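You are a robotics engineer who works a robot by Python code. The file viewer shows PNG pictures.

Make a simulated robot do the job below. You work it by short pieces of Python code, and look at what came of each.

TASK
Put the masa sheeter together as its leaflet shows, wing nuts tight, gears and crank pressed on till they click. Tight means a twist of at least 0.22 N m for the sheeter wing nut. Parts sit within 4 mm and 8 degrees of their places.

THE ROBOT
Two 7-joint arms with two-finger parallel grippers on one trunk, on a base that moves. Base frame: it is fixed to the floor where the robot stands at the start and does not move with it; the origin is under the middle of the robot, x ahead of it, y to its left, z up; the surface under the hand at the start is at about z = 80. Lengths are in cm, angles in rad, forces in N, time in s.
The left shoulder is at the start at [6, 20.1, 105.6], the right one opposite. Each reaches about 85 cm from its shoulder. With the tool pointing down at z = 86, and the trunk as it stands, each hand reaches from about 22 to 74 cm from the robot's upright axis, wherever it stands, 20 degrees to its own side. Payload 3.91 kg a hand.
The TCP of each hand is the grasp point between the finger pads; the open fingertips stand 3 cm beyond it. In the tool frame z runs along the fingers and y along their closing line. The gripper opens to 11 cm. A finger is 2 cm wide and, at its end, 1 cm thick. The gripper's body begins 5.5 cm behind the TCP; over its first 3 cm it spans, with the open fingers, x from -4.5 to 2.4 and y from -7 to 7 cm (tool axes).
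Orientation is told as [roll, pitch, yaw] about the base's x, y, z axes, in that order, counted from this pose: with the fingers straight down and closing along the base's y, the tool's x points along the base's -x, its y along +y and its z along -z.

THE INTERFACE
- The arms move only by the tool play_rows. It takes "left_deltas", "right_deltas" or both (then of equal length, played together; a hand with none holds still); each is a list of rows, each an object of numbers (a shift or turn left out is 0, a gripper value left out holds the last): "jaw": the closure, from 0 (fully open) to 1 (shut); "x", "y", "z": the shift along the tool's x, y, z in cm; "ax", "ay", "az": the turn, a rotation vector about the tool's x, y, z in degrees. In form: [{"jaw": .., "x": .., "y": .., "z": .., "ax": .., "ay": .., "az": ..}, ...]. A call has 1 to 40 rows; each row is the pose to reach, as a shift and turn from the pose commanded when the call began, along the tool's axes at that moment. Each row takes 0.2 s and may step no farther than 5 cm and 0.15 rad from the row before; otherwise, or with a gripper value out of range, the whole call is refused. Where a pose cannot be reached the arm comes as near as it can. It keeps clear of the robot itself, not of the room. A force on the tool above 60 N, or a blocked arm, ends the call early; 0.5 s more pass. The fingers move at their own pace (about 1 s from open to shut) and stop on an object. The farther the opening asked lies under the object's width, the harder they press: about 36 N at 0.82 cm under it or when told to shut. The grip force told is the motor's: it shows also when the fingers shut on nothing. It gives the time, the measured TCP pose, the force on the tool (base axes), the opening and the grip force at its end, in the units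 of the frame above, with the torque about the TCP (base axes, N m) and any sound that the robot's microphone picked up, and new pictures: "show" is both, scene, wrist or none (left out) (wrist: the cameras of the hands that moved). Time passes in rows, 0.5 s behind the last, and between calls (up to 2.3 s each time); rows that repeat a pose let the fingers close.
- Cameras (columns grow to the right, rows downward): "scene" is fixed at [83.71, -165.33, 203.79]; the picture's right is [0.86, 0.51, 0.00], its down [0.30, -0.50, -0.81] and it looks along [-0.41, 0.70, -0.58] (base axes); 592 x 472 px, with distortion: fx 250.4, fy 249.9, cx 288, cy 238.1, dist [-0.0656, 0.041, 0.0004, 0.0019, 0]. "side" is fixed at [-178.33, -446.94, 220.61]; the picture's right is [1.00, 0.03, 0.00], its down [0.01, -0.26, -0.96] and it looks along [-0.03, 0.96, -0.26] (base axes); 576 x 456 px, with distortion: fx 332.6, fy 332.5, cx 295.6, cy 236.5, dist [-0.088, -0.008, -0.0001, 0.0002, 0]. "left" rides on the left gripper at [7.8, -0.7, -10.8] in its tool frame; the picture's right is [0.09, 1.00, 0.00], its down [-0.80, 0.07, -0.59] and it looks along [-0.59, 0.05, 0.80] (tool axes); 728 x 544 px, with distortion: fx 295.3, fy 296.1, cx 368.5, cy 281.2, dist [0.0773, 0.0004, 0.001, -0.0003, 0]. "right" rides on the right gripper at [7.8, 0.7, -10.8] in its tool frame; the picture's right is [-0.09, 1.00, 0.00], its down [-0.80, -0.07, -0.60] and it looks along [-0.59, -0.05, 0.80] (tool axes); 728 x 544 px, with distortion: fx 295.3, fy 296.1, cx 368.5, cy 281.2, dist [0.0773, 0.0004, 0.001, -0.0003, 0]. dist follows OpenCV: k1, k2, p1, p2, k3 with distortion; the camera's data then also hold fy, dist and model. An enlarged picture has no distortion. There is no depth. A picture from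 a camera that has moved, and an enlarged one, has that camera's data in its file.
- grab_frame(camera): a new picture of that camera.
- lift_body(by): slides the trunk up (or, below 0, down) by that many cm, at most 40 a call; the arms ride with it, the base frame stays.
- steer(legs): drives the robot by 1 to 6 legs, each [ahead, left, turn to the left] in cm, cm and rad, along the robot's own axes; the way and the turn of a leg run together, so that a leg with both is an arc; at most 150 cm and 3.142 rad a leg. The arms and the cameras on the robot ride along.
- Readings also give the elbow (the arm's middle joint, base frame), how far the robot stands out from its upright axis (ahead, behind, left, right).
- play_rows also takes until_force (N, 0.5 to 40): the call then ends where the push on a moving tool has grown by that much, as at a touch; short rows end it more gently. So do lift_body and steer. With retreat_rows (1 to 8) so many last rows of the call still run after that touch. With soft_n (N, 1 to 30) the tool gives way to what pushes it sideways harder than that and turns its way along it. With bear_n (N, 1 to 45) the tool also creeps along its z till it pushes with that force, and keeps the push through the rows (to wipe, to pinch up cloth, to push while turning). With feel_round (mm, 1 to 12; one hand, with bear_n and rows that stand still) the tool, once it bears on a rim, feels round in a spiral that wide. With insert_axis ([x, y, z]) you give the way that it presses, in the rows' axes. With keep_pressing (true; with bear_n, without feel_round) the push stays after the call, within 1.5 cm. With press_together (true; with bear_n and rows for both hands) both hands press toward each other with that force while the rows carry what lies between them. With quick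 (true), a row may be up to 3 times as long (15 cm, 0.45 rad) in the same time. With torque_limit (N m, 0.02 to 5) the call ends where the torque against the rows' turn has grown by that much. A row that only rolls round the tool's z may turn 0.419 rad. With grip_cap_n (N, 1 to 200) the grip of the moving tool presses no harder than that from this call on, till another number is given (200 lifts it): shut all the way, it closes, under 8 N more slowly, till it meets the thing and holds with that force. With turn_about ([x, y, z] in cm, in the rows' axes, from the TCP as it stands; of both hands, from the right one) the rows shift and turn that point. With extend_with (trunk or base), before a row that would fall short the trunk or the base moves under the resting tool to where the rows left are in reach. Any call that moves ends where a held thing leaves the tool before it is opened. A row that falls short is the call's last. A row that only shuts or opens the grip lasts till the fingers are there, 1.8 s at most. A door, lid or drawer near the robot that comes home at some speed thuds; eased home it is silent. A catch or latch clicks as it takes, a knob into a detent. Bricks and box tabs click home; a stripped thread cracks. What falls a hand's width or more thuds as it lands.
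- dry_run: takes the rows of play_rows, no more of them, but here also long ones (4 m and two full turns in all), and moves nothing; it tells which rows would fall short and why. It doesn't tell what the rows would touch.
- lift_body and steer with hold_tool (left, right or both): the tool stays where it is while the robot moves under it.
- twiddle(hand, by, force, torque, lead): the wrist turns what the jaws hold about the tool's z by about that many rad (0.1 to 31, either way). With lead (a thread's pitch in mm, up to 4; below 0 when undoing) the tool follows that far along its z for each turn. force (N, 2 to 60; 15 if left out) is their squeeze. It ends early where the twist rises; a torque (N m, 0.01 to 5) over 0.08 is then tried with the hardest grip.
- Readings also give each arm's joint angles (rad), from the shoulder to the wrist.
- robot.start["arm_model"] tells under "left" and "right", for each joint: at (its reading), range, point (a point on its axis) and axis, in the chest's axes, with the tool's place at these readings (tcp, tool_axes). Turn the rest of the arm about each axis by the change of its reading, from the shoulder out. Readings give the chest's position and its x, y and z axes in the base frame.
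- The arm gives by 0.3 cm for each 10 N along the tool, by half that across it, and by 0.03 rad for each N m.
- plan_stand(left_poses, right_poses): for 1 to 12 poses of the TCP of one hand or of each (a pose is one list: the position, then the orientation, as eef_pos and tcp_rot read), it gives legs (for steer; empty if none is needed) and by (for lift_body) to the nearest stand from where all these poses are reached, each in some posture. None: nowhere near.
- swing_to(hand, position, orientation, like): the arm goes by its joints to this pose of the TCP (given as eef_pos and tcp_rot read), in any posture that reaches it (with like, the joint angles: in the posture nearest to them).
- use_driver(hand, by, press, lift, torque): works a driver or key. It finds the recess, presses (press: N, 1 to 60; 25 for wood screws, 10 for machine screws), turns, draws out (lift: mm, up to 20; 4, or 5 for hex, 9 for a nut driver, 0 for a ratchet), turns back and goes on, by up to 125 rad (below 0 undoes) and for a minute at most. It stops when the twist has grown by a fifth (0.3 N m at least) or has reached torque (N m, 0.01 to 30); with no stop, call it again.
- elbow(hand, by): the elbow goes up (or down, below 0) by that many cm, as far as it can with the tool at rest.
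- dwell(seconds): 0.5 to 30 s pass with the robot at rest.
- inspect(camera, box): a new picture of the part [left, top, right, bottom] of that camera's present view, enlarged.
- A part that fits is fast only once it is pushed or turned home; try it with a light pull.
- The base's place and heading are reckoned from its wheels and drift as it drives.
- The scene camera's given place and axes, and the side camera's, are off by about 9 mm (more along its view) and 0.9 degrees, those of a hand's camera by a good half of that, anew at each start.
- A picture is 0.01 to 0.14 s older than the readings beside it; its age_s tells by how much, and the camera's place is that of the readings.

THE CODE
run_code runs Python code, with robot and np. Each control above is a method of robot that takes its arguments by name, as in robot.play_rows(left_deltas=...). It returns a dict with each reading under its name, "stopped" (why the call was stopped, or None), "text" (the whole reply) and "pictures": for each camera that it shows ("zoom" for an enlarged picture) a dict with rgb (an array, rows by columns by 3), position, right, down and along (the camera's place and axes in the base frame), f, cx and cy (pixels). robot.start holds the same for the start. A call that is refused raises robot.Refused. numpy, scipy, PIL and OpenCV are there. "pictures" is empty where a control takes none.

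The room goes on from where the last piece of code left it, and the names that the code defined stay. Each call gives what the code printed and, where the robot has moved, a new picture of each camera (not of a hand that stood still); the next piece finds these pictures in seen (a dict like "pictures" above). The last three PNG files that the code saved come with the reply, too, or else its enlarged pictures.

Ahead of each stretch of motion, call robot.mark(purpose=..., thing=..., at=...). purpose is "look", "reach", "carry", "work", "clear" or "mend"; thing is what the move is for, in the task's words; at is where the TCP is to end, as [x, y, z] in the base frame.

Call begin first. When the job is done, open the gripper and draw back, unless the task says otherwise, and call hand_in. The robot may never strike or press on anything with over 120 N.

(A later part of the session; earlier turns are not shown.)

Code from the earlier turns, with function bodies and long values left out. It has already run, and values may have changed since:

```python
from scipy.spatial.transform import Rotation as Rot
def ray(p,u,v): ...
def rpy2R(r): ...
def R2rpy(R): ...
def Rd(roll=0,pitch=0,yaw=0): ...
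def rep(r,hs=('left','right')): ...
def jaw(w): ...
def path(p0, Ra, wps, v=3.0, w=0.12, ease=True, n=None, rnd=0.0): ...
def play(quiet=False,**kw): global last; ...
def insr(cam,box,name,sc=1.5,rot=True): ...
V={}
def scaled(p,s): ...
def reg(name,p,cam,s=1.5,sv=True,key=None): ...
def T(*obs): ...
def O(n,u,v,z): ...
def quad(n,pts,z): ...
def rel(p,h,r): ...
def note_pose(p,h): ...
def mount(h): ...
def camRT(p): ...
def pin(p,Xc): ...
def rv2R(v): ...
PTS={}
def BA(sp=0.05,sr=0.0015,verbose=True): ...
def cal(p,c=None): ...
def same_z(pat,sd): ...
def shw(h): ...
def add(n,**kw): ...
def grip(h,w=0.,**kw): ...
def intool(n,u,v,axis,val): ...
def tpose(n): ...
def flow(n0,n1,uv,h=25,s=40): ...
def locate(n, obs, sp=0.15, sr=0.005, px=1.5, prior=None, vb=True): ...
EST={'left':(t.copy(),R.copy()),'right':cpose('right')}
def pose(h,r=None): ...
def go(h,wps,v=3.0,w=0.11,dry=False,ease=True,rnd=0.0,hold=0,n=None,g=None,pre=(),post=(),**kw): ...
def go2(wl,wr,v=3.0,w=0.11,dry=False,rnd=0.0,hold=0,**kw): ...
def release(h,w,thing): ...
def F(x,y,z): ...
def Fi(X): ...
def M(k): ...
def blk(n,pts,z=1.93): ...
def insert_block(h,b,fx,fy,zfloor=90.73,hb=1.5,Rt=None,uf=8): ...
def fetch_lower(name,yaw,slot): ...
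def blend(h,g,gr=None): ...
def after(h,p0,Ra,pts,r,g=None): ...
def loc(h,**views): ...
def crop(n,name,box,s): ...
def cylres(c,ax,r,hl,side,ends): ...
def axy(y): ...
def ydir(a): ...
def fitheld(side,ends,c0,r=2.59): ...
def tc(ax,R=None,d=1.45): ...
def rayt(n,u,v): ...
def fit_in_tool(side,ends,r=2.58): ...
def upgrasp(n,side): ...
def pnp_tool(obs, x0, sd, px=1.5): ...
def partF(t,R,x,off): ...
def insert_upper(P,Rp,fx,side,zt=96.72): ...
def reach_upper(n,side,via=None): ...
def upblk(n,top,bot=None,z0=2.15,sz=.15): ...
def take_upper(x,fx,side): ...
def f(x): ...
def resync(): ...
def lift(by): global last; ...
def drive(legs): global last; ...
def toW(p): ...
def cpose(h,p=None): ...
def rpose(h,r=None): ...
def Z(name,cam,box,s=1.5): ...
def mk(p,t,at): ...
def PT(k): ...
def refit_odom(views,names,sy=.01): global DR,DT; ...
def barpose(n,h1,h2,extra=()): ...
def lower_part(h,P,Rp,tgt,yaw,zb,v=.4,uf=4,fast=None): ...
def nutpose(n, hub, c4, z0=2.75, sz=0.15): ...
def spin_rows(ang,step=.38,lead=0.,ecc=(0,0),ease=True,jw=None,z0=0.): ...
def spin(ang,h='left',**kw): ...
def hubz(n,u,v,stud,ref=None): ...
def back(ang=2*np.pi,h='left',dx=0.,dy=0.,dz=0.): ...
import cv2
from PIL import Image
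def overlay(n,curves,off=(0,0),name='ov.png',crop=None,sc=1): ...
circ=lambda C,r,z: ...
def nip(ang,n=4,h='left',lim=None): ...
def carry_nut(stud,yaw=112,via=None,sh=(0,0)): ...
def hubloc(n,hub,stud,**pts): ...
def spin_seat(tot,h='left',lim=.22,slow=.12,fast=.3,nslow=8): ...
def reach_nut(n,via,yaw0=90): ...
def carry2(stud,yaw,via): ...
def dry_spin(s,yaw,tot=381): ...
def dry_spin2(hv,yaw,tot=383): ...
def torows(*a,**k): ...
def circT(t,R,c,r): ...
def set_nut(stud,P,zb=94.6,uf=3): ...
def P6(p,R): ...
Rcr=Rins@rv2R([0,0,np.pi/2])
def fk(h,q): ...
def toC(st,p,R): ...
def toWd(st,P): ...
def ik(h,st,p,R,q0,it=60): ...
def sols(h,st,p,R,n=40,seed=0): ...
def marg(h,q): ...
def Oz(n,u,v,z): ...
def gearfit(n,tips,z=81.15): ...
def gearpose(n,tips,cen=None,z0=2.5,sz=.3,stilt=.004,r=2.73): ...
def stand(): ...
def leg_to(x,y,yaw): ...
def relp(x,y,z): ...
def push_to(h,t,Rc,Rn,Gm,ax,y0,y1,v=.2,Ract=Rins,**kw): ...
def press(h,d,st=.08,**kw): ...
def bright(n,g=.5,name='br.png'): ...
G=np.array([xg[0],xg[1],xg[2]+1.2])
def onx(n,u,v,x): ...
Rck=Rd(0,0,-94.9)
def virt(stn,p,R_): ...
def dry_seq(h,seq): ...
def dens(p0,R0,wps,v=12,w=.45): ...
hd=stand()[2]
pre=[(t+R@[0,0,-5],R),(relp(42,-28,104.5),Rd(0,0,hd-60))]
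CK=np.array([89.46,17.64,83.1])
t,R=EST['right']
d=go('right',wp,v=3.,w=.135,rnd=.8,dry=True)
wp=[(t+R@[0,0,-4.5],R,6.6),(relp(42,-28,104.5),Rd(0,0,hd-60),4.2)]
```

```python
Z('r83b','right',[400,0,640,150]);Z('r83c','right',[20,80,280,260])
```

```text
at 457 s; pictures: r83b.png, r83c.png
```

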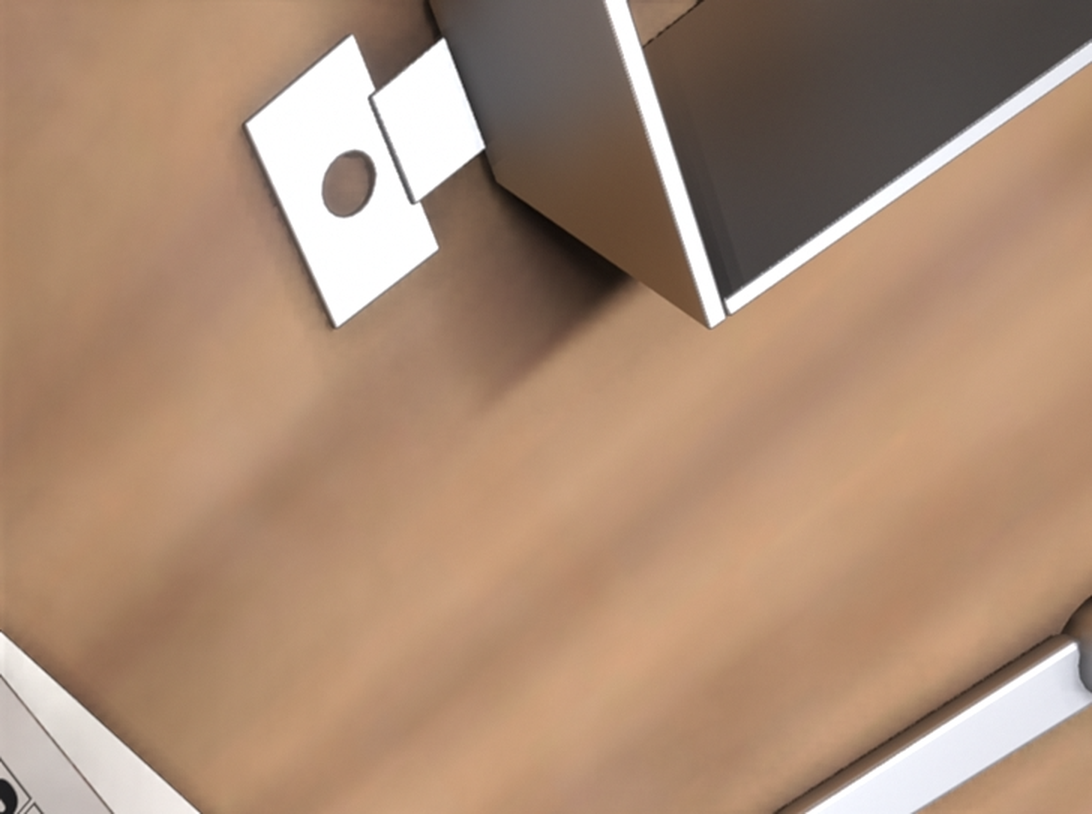

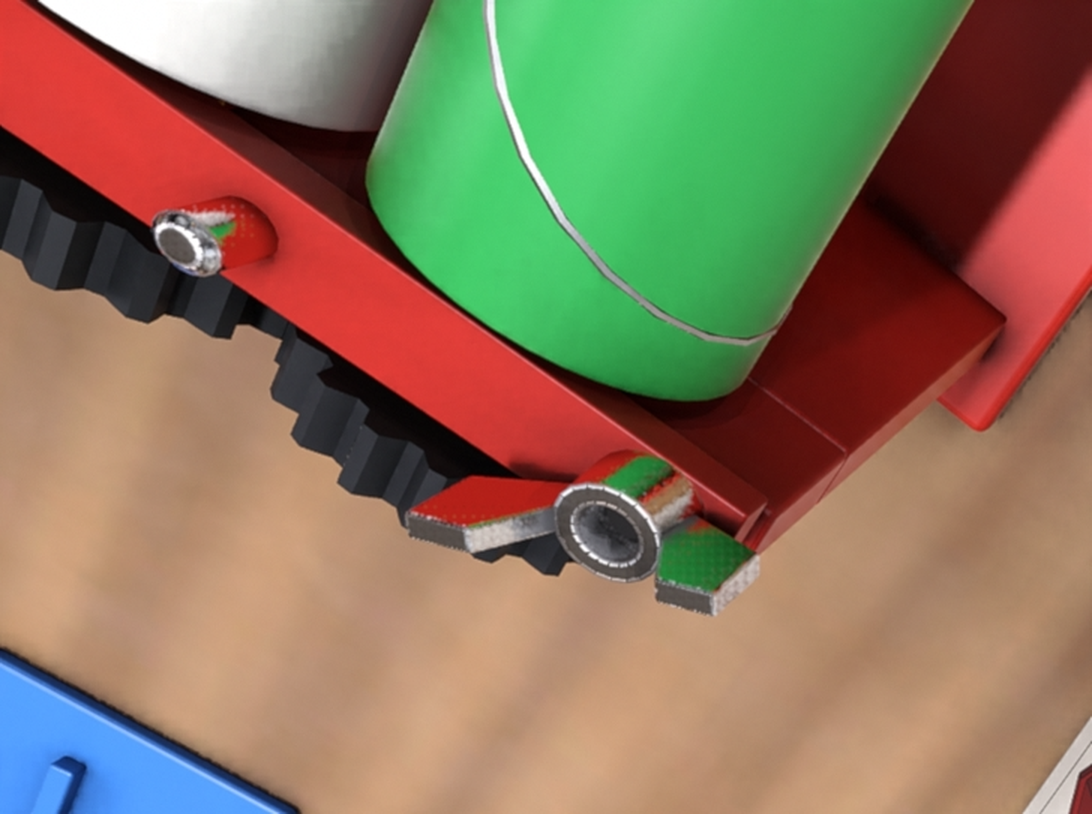

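```python
PTS['nutRB']=np.array([*M('sRB')[:2],95.76])
vr=dict(r83a=dict(crankH=(807,147)),r83b=dict(hopH1=(348,183),rimFR=(711,328)),r83c=dict(pinR=(176,245),nutRB=(607,533)))
vl=dict(l83a=dict(peg4=(685,340),peg3=(600,486),peg2=(532,606),peg1=(473,706),matFR=(520,776)))
refit_odom({**vr,**vl},['r83a','r83b','r83c','l83a']);resync()
hb=T(('r83a',807,147),('l65a',735,545),('r66b',569,536));hd_=T(('r83a',654,380),('r66b',331,509),('l65b',554,365));print(hb,hd_)
a1,a2=O('r83a',743,142,80.65),O('r83a',488,302,80.65);b1,b2=O('r83a',757,184,80.65),O('r83a',594,287,80.65)
print('arm dir',np.degrees(np.arctan2(*(a1-a2)[1::-1])),np.degrees(np.arctan2(*(b1-b2)[1::-1])),np.degrees(np.arctan2(*(hb[0]-hd_[0])[1::-1])))
Rck=Rd(0,0,-94.7);CK=np.array([*hb[0][:2],83.1])
wp=[([76,14,102],Rd(0,0,-78)),(CK+[-1,0,12],Rck,4.4),(CK+[0,0,5],Rck),(CK+[0,0,.9],Rck)]
d=go('right',wp,v=3.,w=.135,rnd=.8,dry=True)
```

```text
drift [0.05 0.4 ] -0.06547698075110028 res [-0.7  1.5 -0.4  0.3  1.  -1.4  0.   0.2 -0.2  0.3 -0.9 -0.5  1.4  0.3 -0.2  0.3  1.3  0.6 -2.1 -0.1]
left [-0.   -0.03  0.03] [-0.14 -0.01 -0.04]
right [0.   0.03 0.12] [-0.05 -0.02 -0.  ]
(array([89.41, 17.65, 81.6 ]), array([0.01, 0.01, 0.02])) (array([88.8 ,  9.91, 87.47]), array([0.05, 0.1 , 0.06]))
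arm dir 85.757454028398 87.14914938826493 85.4660692036266
17 every row is in reach
at 457 s; pictures: scene, side
```

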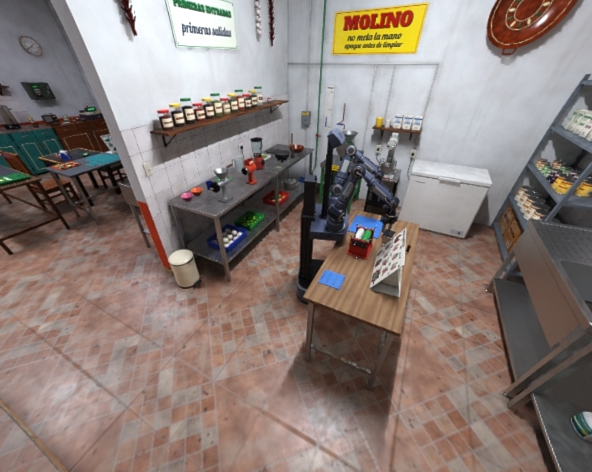

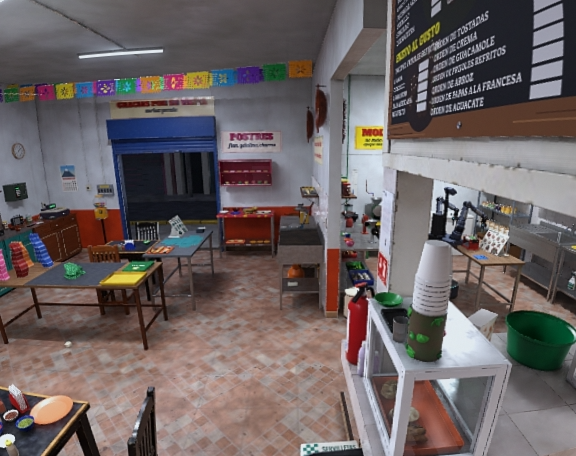

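```python
Rck=Rd(0,0,-94.3)
wp=[([76,14,102],Rd(0,0,-78)),(CK+[-1,0,12],Rck,4.4),(CK+[0,0,5],Rck),(CK+[0,0,.9],Rck)]
r=go('right',wp,v=3.,w=.135,rnd=.8);print(r['right_elbow'])
Z('r84a','right',[285,205,465,345])
```

```text
t 460.8 stopped: None
  right [89.16 17.47 84.08] rpy [  0.23  -0.11 -94.48] F [-0.4, -0.1, -0.7] M [0.0, -0.02, 0.05] w 4.42 g 0.1 q [-0.33  1.5  -1.04  0.69  0.74  1.21  1.85]
  | right joints allow a turn about the tool's z of: [1.222, -5.236]
  est [89.41 17.65 84.06] [  0.09  -0.03 -94.37]
[60.28, 11.84, 115.33]
at 461 s; pictures: scene, right, side, r84a.png
```

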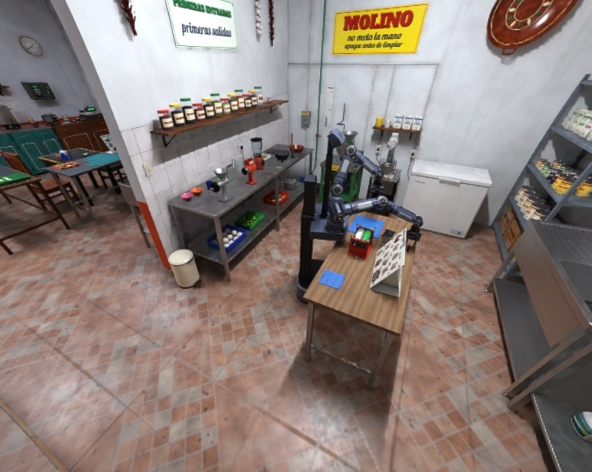

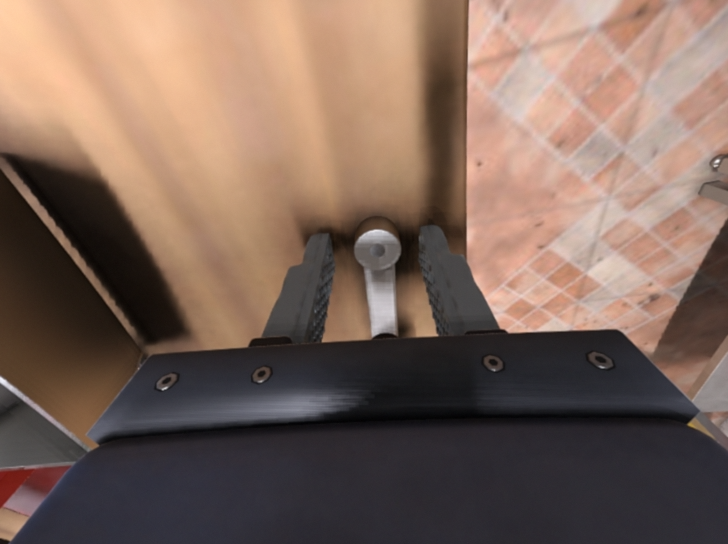

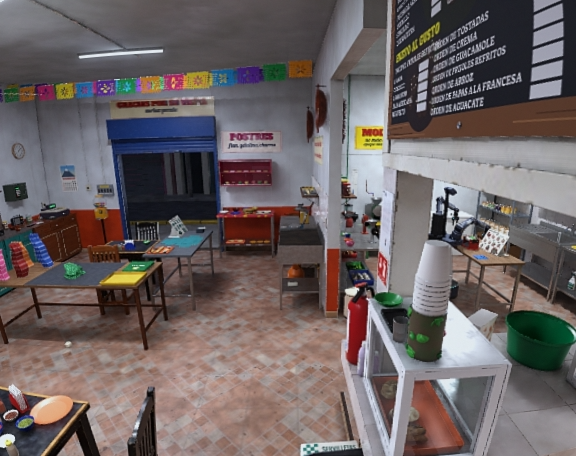

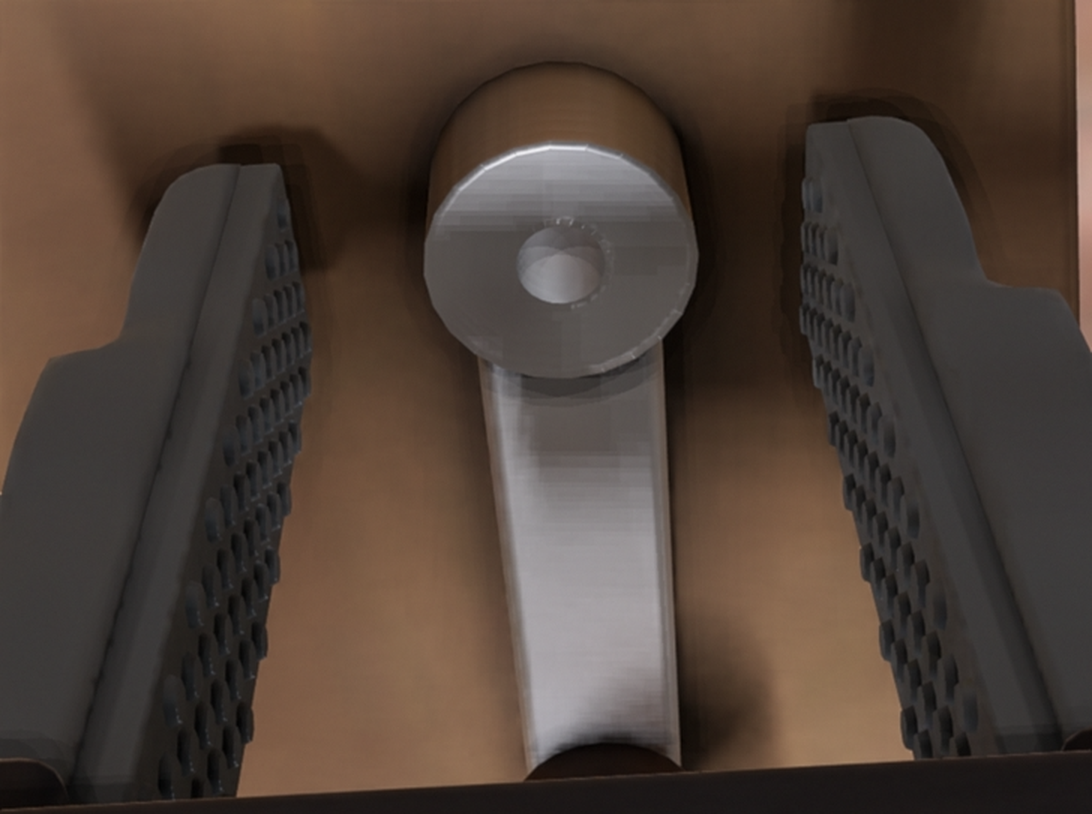

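```python
def circfit(P):
    A=np.c_[2*P,np.ones(len(P))];s=np.linalg.lstsq(A,(P**2).sum(1),rcond=None)[0];c=s[:2];return c,np.linalg.norm(P-c,axis=1).mean(),np.linalg.norm(P-c,axis=1).std()
print('hub r, earlier views',circfit(np.array([O('r83a',u,v,81.6)[:2] for u,v in [(829,104),(851,128),(790,188),(763,166),(775,133),(838,162)]])),circfit(np.array([O('l30b',u,v,81.6)[:2] for u,v in [(651,412),(831,385),(760,335),(722,462),(690,353),(800,440)]])))
def tcirc(n,uvs,z):
    P=[]
    for u,v in uvs:
        o,d=rayt(n,u,v);P.append((o+d*(z-o[2])/d[2])[:2])
    return circfit(np.array(P))
rim=[(424,268),(698,255),(565,142),(562,378),(460,182),(662,178),(466,347),(662,340)]
for z in (2.3,2.45,2.6): print(z,tcirc('r84a',rim,z))
for uv in [(482,370),(528,760),(664,370),(680,760)]:
    o,d=rayt('r84a',*uv);print(o+d*(3.45-o[2])/d[2])
```

```text
hub r, earlier views (array([89.42, 17.65]), np.float64(1.1944064046815726), np.float64(0.029146035720628488)) (array([89.06, 18.22]), np.float64(1.2080720757819), np.float64(0.034242237186115534))
2.3 (array([0.16, 0.11]), np.float64(1.1694709099855347), np.float64(0.004629511558967205))
2.45 (array([0.08, 0.1 ]), np.float64(1.1831565401967572), np.float64(0.004683688009799243))
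2.6 (array([-0.01,  0.1 ]), np.float64(1.1968421704079795), np.float64(0.00473786446063182))
[-1.62 -0.75  3.45]
[-7.09 -0.71  3.45]
[-1.76  1.01  3.45]
[-7.22  1.04  3.45]
at 461 s; pictures: none, as the robot has not moved
```

```python
t,R=EST['right'];sh=np.array([.02,.10,1.03])
rows=[dict(x=sh[0]*.7,y=sh[1]*.7,z=sh[2]*.55,jaw=jaw(3.8)),dict(x=sh[0],y=sh[1],z=sh[2],jaw=jaw(3.3)),dict(x=sh[0],y=sh[1],z=sh[2],jaw=jaw(1.0))]
r=play(right_deltas=[{k:float(v) for k,v in q.items()} for q in rows]);EST['right']=(t+R@sh,R)
Z('r85a','right',[285,205,465,345])
```

```text
t 462.0 stopped: None
  right [89.24 17.6  83.07] rpy [  0.06  -0.34 -94.54] F [-0.4, -1.1, 2.3] M [-0.01, -0.01, 0.04] w 2.31 g 35.8 q [-0.31  1.52 -1.03  0.67  0.74  1.21  1.85]
  | right joints allow a turn about the tool's z of: [1.222, -5.236]
at 462 s; pictures: scene, right, side, r85a.png
```

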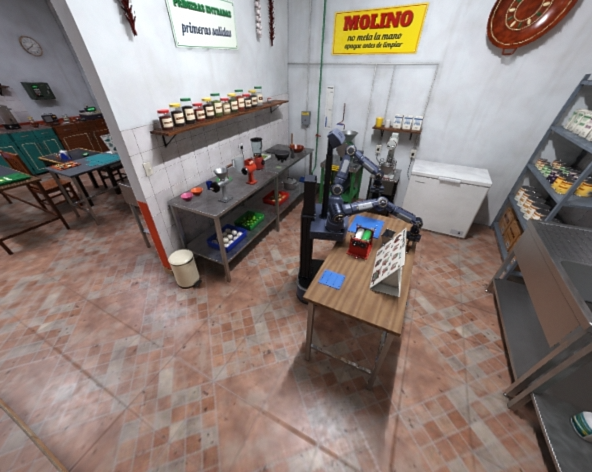

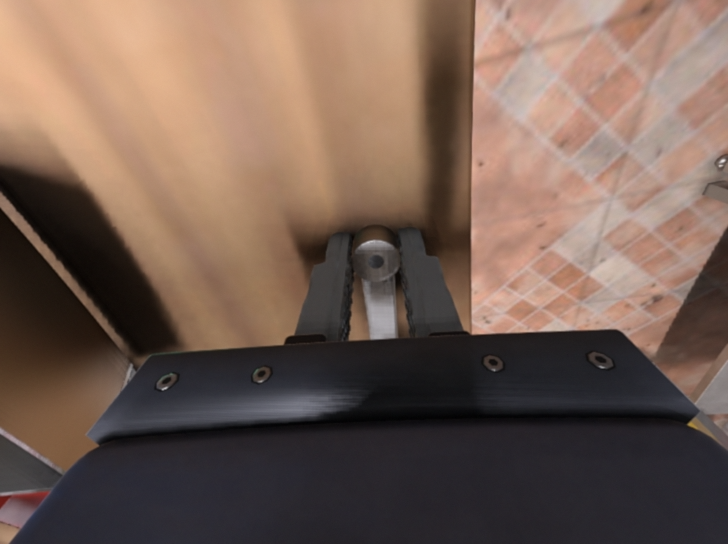

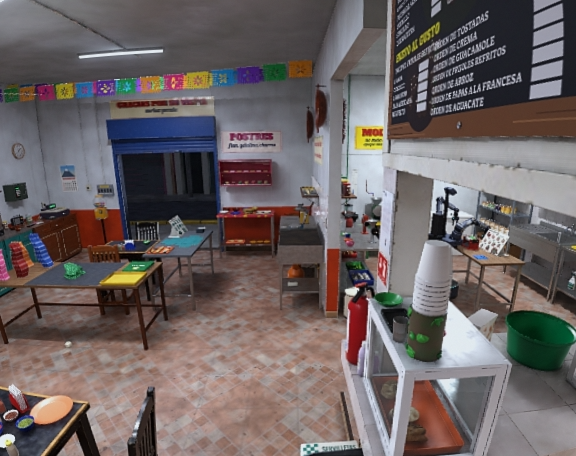

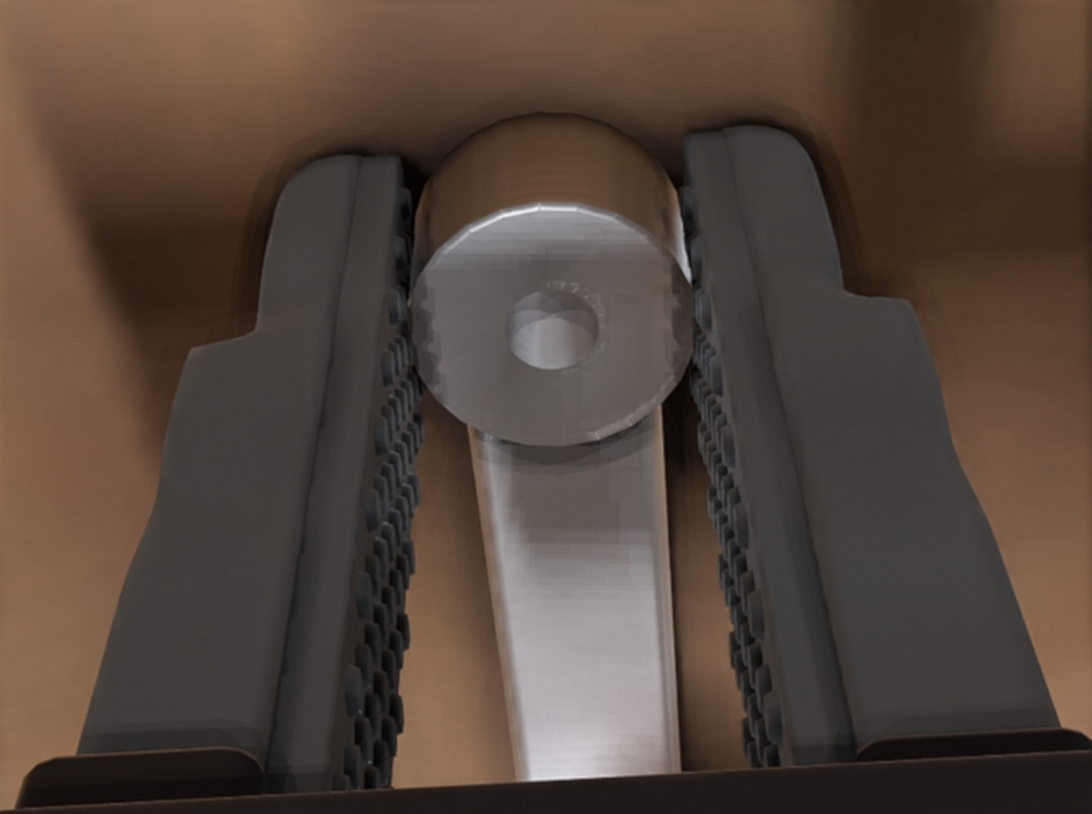

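```python
rim=[(545,204),(556,447),(420,275),(683,265),(440,402),(665,398)]
for z in (1.4,1.5,1.6): print(z,tcirc('r85a',rim,z))
t,R=EST['right'];mk('carry','crank',F(-2.68,-14.2,92.2))
wp=[(t+[0,0,4],R),([87.5,18.3,95],R),([75,15,103],Rd(0,0,-92)),([63,-3,106],rv2R([np.radians(8),0,0])@Rd(0,0,-90)),([56,-22,103.5],rv2R([np.radians(50),0,0])@Rd(0,0,-88)),(F(-2.68,-21,94),Rcr),(F(-2.68,-18.5,92.3),Rcr),(F(-2.68,-16.4,92.2),Rcr)]
d=go('right',wp,v=2.8,w=.11,rnd=.8,dry=True)
p0,Ra=pose('right');pts=path(p0,Ra,wp+[(F(-2.68,-13.2,92.2),Rcr)],3.2,.13,True,rnd=.8);print(robot.dry_run(right_deltas=torows(p0,Ra,pts))['text'])
```

```text
1.4 (array([0.09, 0.01]), np.float64(1.1799667513256995), np.float64(0.011926611662771393))
1.5 (array([0.03, 0.01]), np.float64(1.1898675699826549), np.float64(0.012026685007323186))
1.6 (array([-0.03,  0.01]), np.float64(1.1997683886396113), np.float64(0.012126758351874843))
36 every row is in reach
every row is in reach
at 462 s; pictures: scene, side
```

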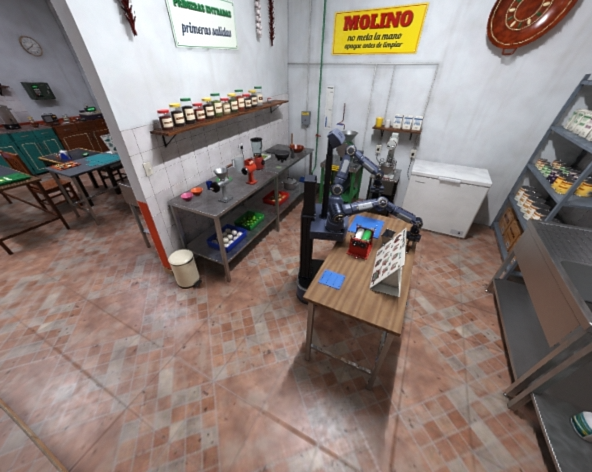

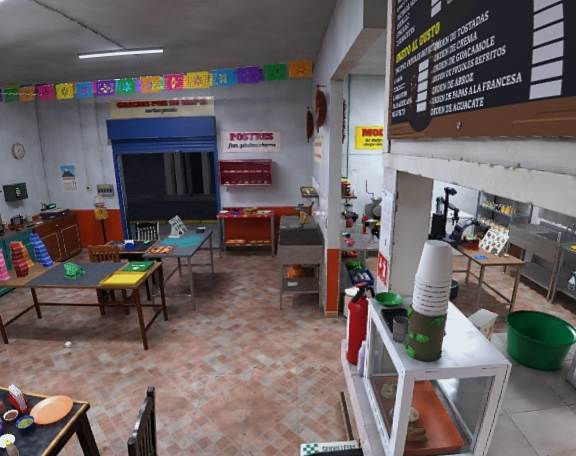

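```python
r=go('right',wp[:2],v=2.5,rnd=.8)
Z('r86a','right',[285,205,465,345])
```

```text
t 463.9 stopped: None
  right [87.15 18.06 94.96] rpy [ -0.06  -0.23 -94.54] F [-1.3, 0.8, -0.2] M [0.03, 0.02, 0.0] w 2.31 g 35.8 q [-0.46  1.32 -1.08  0.81  0.69  1.34  1.85]
  | right joints allow a turn about the tool's z of: [1.222, -5.236]
  est [87.49 18.3  94.98] [  0.05  -0.07 -94.39]
at 464 s; pictures: scene, right, side, r86a.png
```

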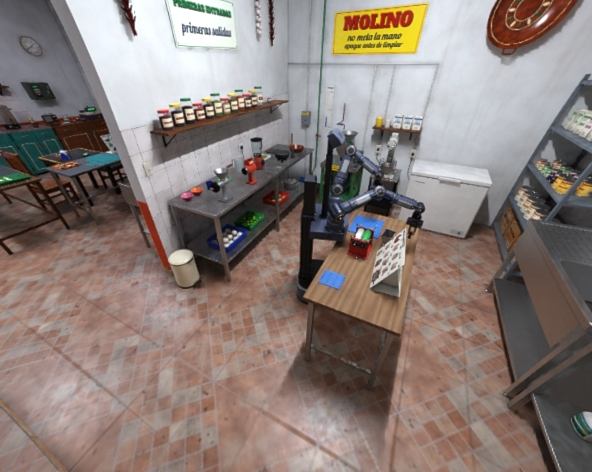

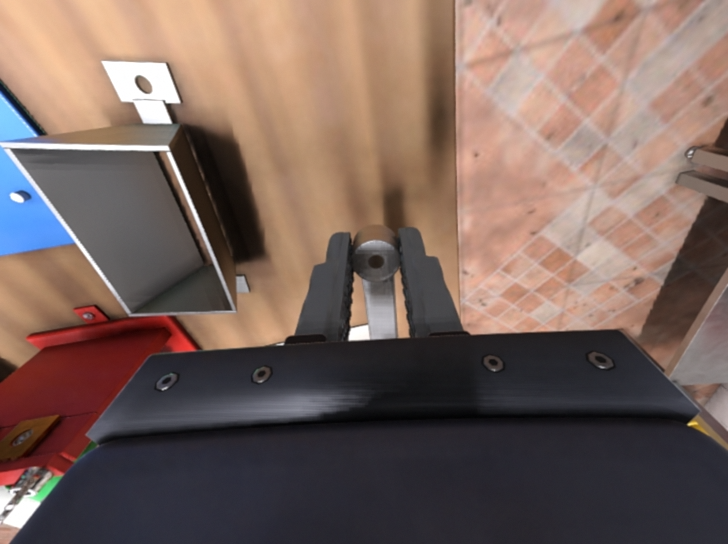

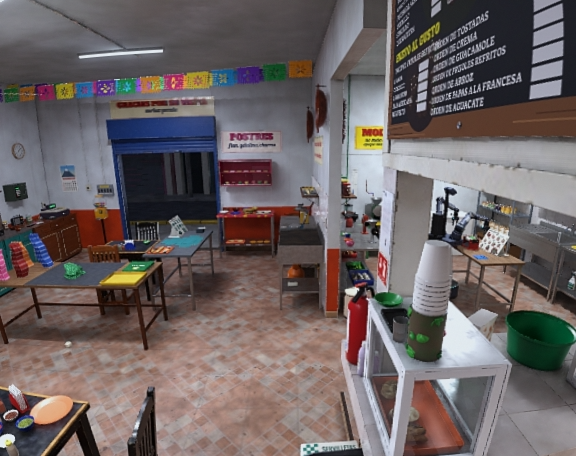

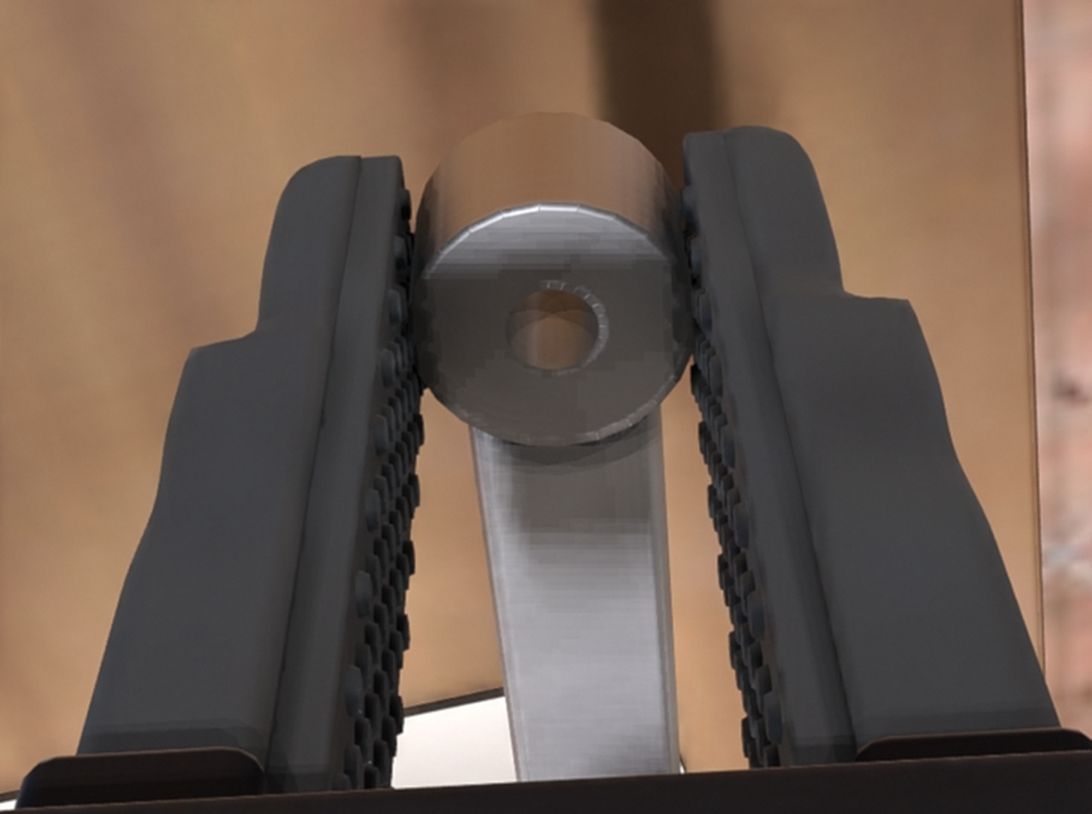

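```python
a=cv2.cvtColor(V['r85a']['rgb'],cv2.COLOR_RGB2GRAY);b=cv2.cvtColor(V['r86a']['rgb'],cv2.COLOR_RGB2GRAY)
def edge(a):
    a=cv2.GaussianBlur(a.astype(np.float32),(0,0),1.2);g=np.hypot(cv2.Sobel(a,cv2.CV_32F,1,0),cv2.Sobel(a,cv2.CV_32F,0,1))/(a+20);return np.clip(g*700,0,255).astype(np.uint8)
ea,eb=edge(a),edge(b);Image.fromarray(np.dstack([ea,eb,eb])[80:800,330:780]).resize((675,1080)).save('cmp.png')
```

```text
at 464 s; pictures: cmp.png
```

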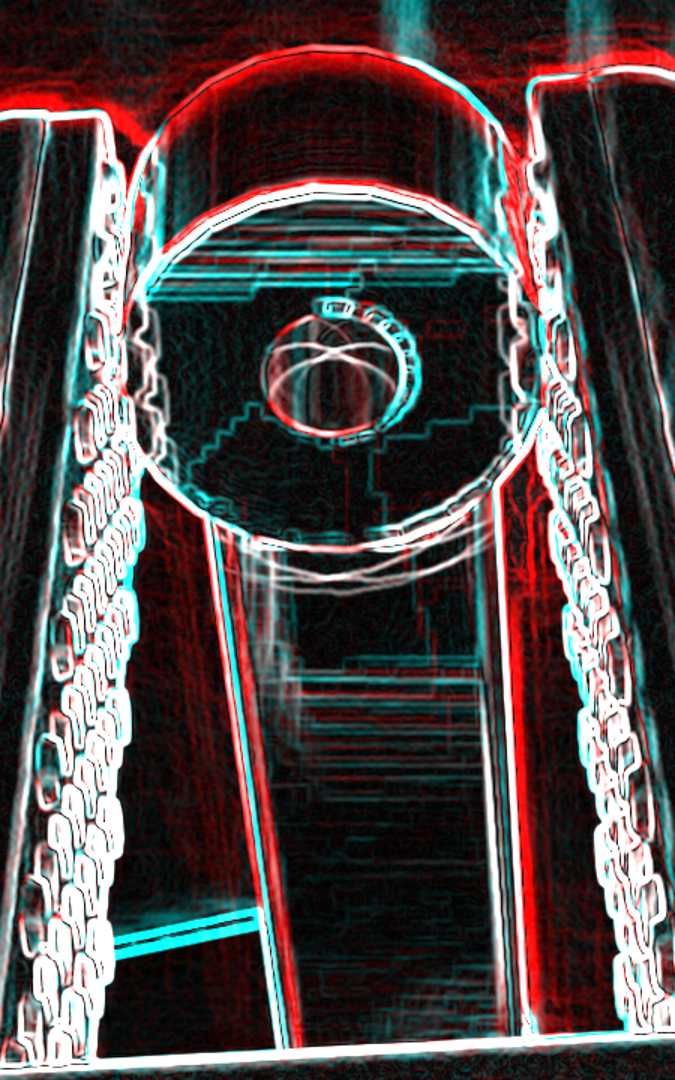

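```python
d=go('right',wp[2:],v=2.8,w=.11,rnd=.8,dry=True);assert 'every row' in d['text']
r=go('right',wp[2:],v=2.8,w=.11,rnd=.8);print(r['right_elbow'])
Z('r87a','right',[285,205,465,345]);Z('r87b','right',[130,60,530,340])
```

```text
31 every row is in reach
t 471.2 stopped: None
  right [ 53.2  -20.98  92.02] rpy [ 10.77  89.78 -76.55] F [-0.3, -0.7, -0.7] M [0.02, 0.01, -0.01] w 2.31 g 35.7 q [-1.1  -1.13 -2.18  1.72  0.01  1.58  0.79]
  | right joints allow a turn about the tool's z of: [2.443, -4.189]
  est [ 53.48 -20.72  92.06] [ 40.66  89.97 -46.71]
[31.77, -42.14, 114.06]
at 471 s; pictures: scene, right, side, r87a.png, r87b.png
```

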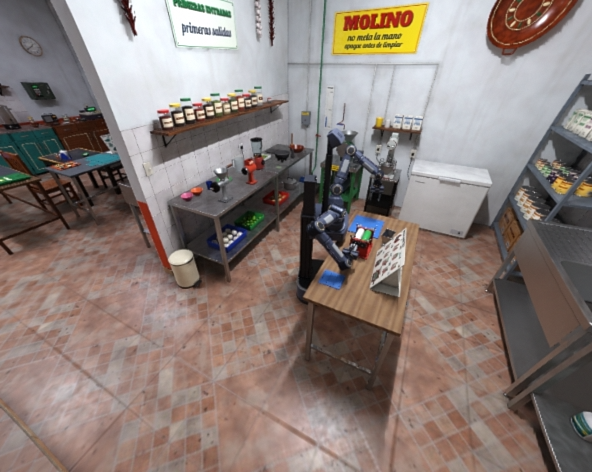

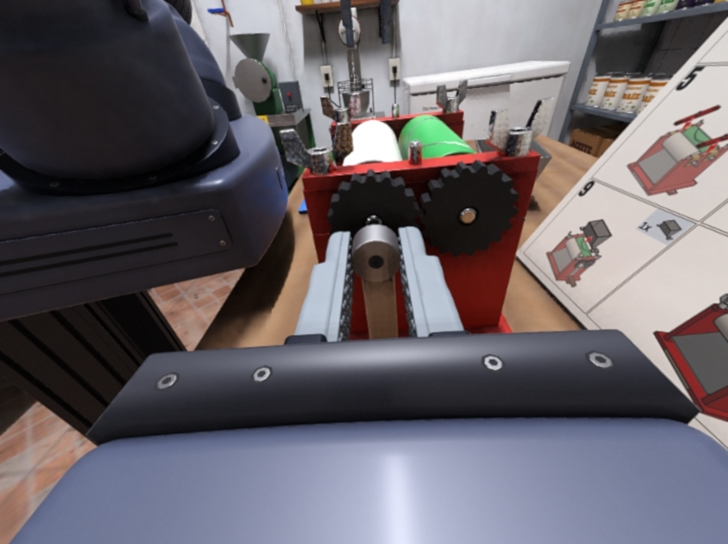

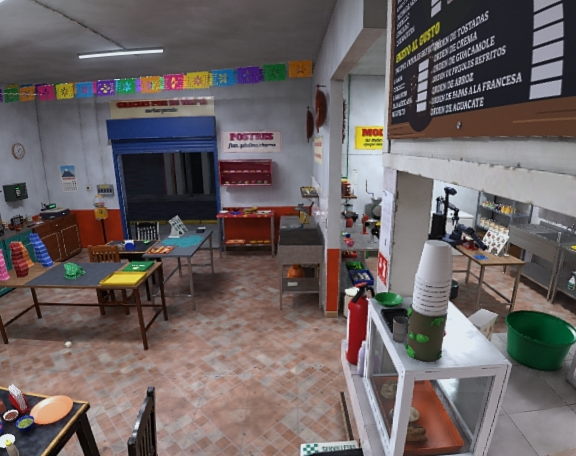

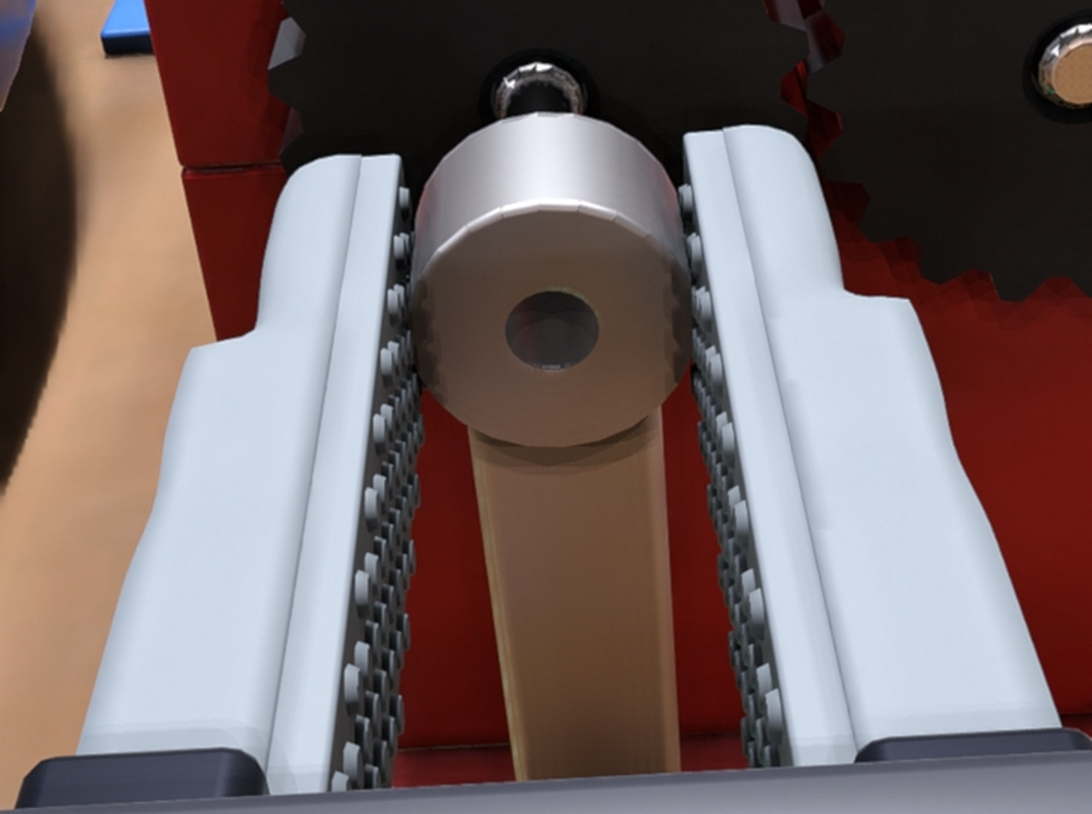

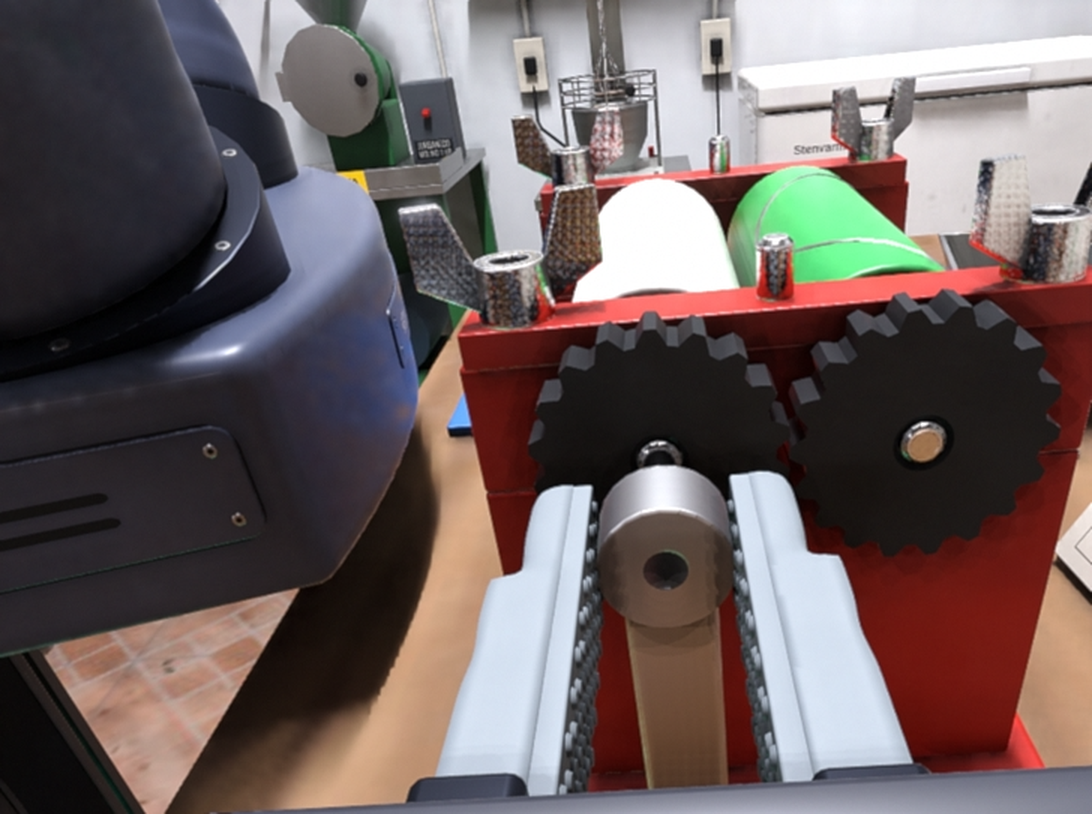

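```python
Z('r87c','right',[290,105,550,280]);Z('r87d','right',[340,185,490,255]);bright('r87d')
```

```text
at 471 s; pictures: r87c.png, r87d.png, br.png
```

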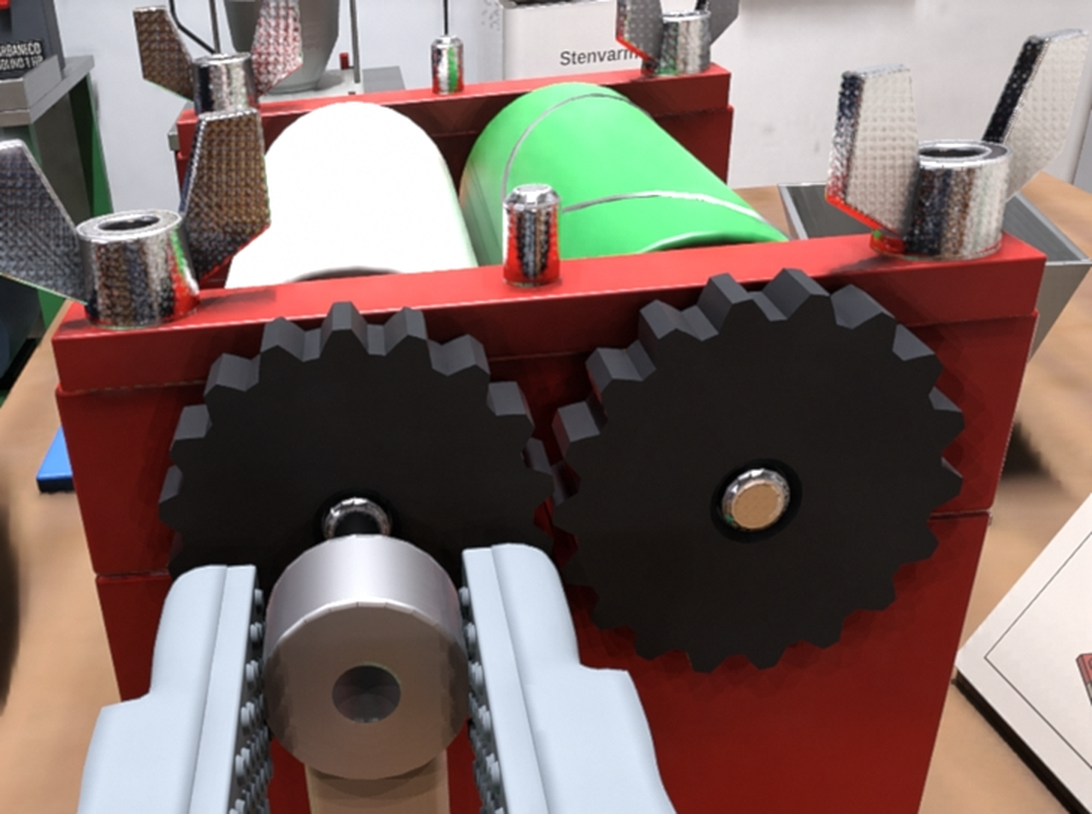

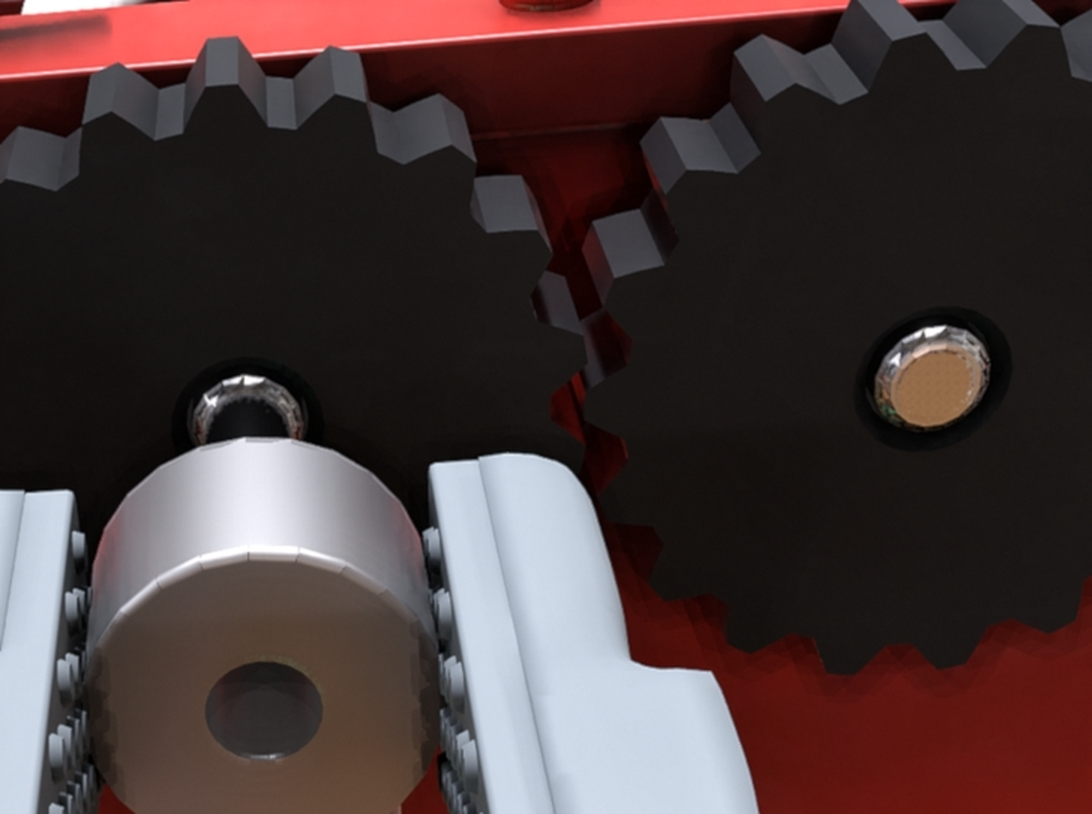

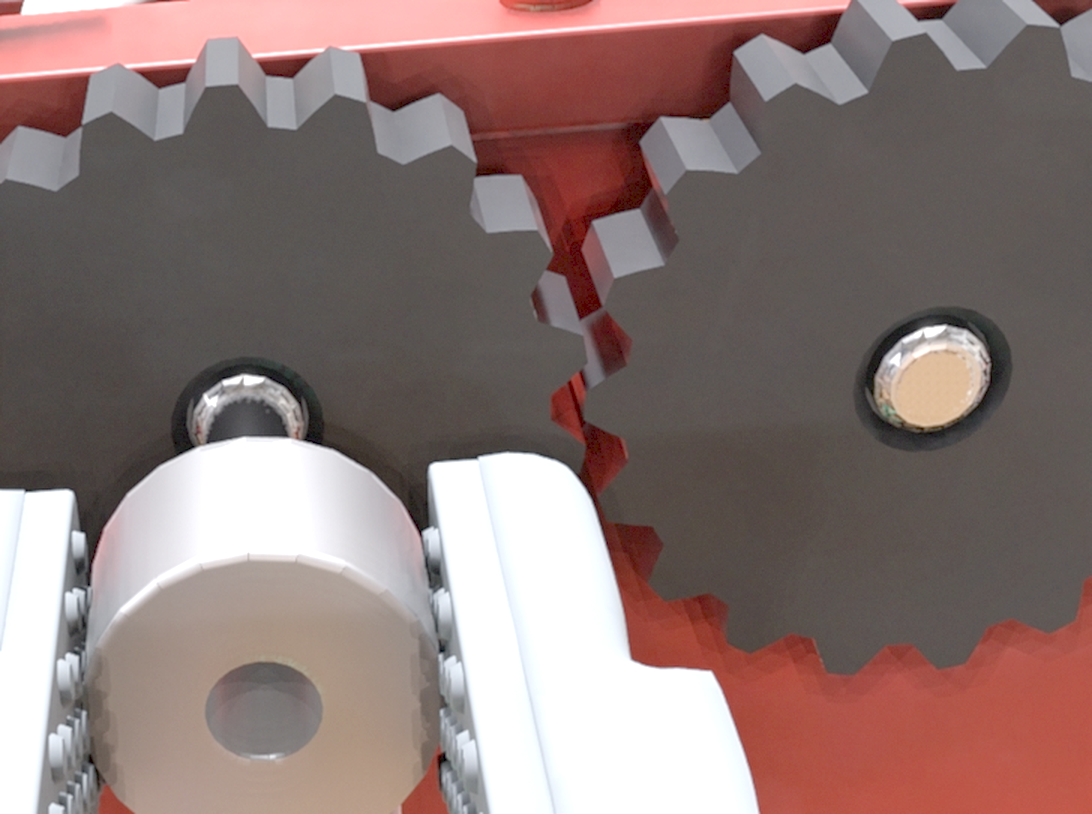

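```python
PTS['nutRF']=np.array([*M('sRF')[:2],95.76])
t,R=loc('right',r87c=dict(bRFo=(52,340),bRBo=(1046,259),pinR=(531,189),pinL=(447,40),bLBi=(731,73),nutRB=(962,152),nutRF=(130,223)),r87b=dict(plB=(1007,749)))
def ony(n,u,v,y):
    o,d=ray(cal(n),u,v);o=Fi(o);d=rv2R([0,0,-np.radians(2.6)])@d;return o+d*(y-o[1])/d[1]
print('front gear centre',ony('r87d',248,425,-10.94),'rear',ony('r87d',933,378,-11.0))
o,d=rayt('r87a',552,329)
for z in (1.45,1.53,1.6): print((o+d*(z-o[2])/d[2]))
GC=np.array([.01,.01,3.13]);print('mouth',Fi(t+R@GC))
Rc=EST['right'][1];dR=Rcr@R.T;Rn=dR@Rc;print('turn',np.degrees(Rot.from_matrix(dR).as_rotvec()))
```

```text
corr [ 0.02 -0.12  0.02] [ 0.11  0.09 -0.17] res px [-0.6  0.8  2.5 -0.3  4.9 -1.2  0.4 -1.8  0.8  2.8 -8.   0.3 -1.5  0.8 -0.9 -1.4] 
 tool [ 53.48 -20.88  92.01] [174.86  89.84  87.4 ]
 in frame [ -2.69 -16.72  92.01]
front gear centre [ -2.73 -10.94  92.08] rear [  2.76 -11.    92.07]
[0.07 0.   1.45]
[0.02 0.   1.53]
[-0.02  0.    1.6 ]
mouth [ -2.67 -13.59  92.03]
turn [-0.16  0.01  0.06]
at 471 s; pictures: none, as the robot has not moved
```

```python
def gp(obsl,x0):
    obs=[(n,(0,0,0) if k is None else (2.73*np.cos(np.radians(20*k)),2.73*np.sin(np.radians(20*k)),0),*uv) for n,k,uv in obsl]
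    return pnp_tool(obs,x0,[1,1,1,.005,.005,.1],px=2)
f=gp([('r87d',0,(223,86)),('r87d',1,(347,98)),('r87d',2,(463,152)),('r87d',3,(546,241)),('r87d',4,(585,349)),('r87d',-1,(100,117)),('r87d',None,(248,425)),('r87c',-2,(223,388)),('r87c',-3,(181,446)),('r87c',-4,(161,511))],[0,0,5.7,0,0,0])
rr=gp([('r87d',k,uv) for k,uv in zip(np.arange(.5,-11,-1),[(1045,30),(910,38),(779,92),(675,180),(607,291),(584,408),(602,510),(657,591),(739,648),(841,673),(953,666),(1063,630)])]+[('r87d',None,(933,378)),('r87c',4.5,(960,480)),('r87c',5.5,(934,548)),('r87c',6.5,(888,605)),('r87c',3.5,(960,416))],[0,5.4,5.7,0,0,0])
print(Fi(t+R@f[:3]),Fi(t+R@rr[:3]))
```

```text
part in tool [ 0.04 -0.03  5.81] [-0.24 -0.15  0.08] res [ 1.9 -0.1  4.8  0.4  0.3  1.3 -2.6 -0.4 -1.8 -2.8  2.1  1.   2.2 -0.2 -9.3  1.9 -4.9  0.5  1.8 -1.3]
part in tool [0.12 5.38 5.54] [ 0.12  0.02 -0.03] res [-2.9 -4.7 -1.8 -1.6  0.7  0.2  0.6  2.5  1.9  1.3  0.9 -2.2  0.7 -0.7 -0.3  1.4  0.1  0.4 -0.4  0.3 -1.3 -0.3 -0.8 -4.1 -1.1  1.7  0.9  5.8  0.7  1.6  1.5
 -0.8  3.1  3.5]
[ -2.71 -10.91  92.06] [  2.69 -11.18  92.15]
at 471 s; pictures: none, as the robot has not moved
```

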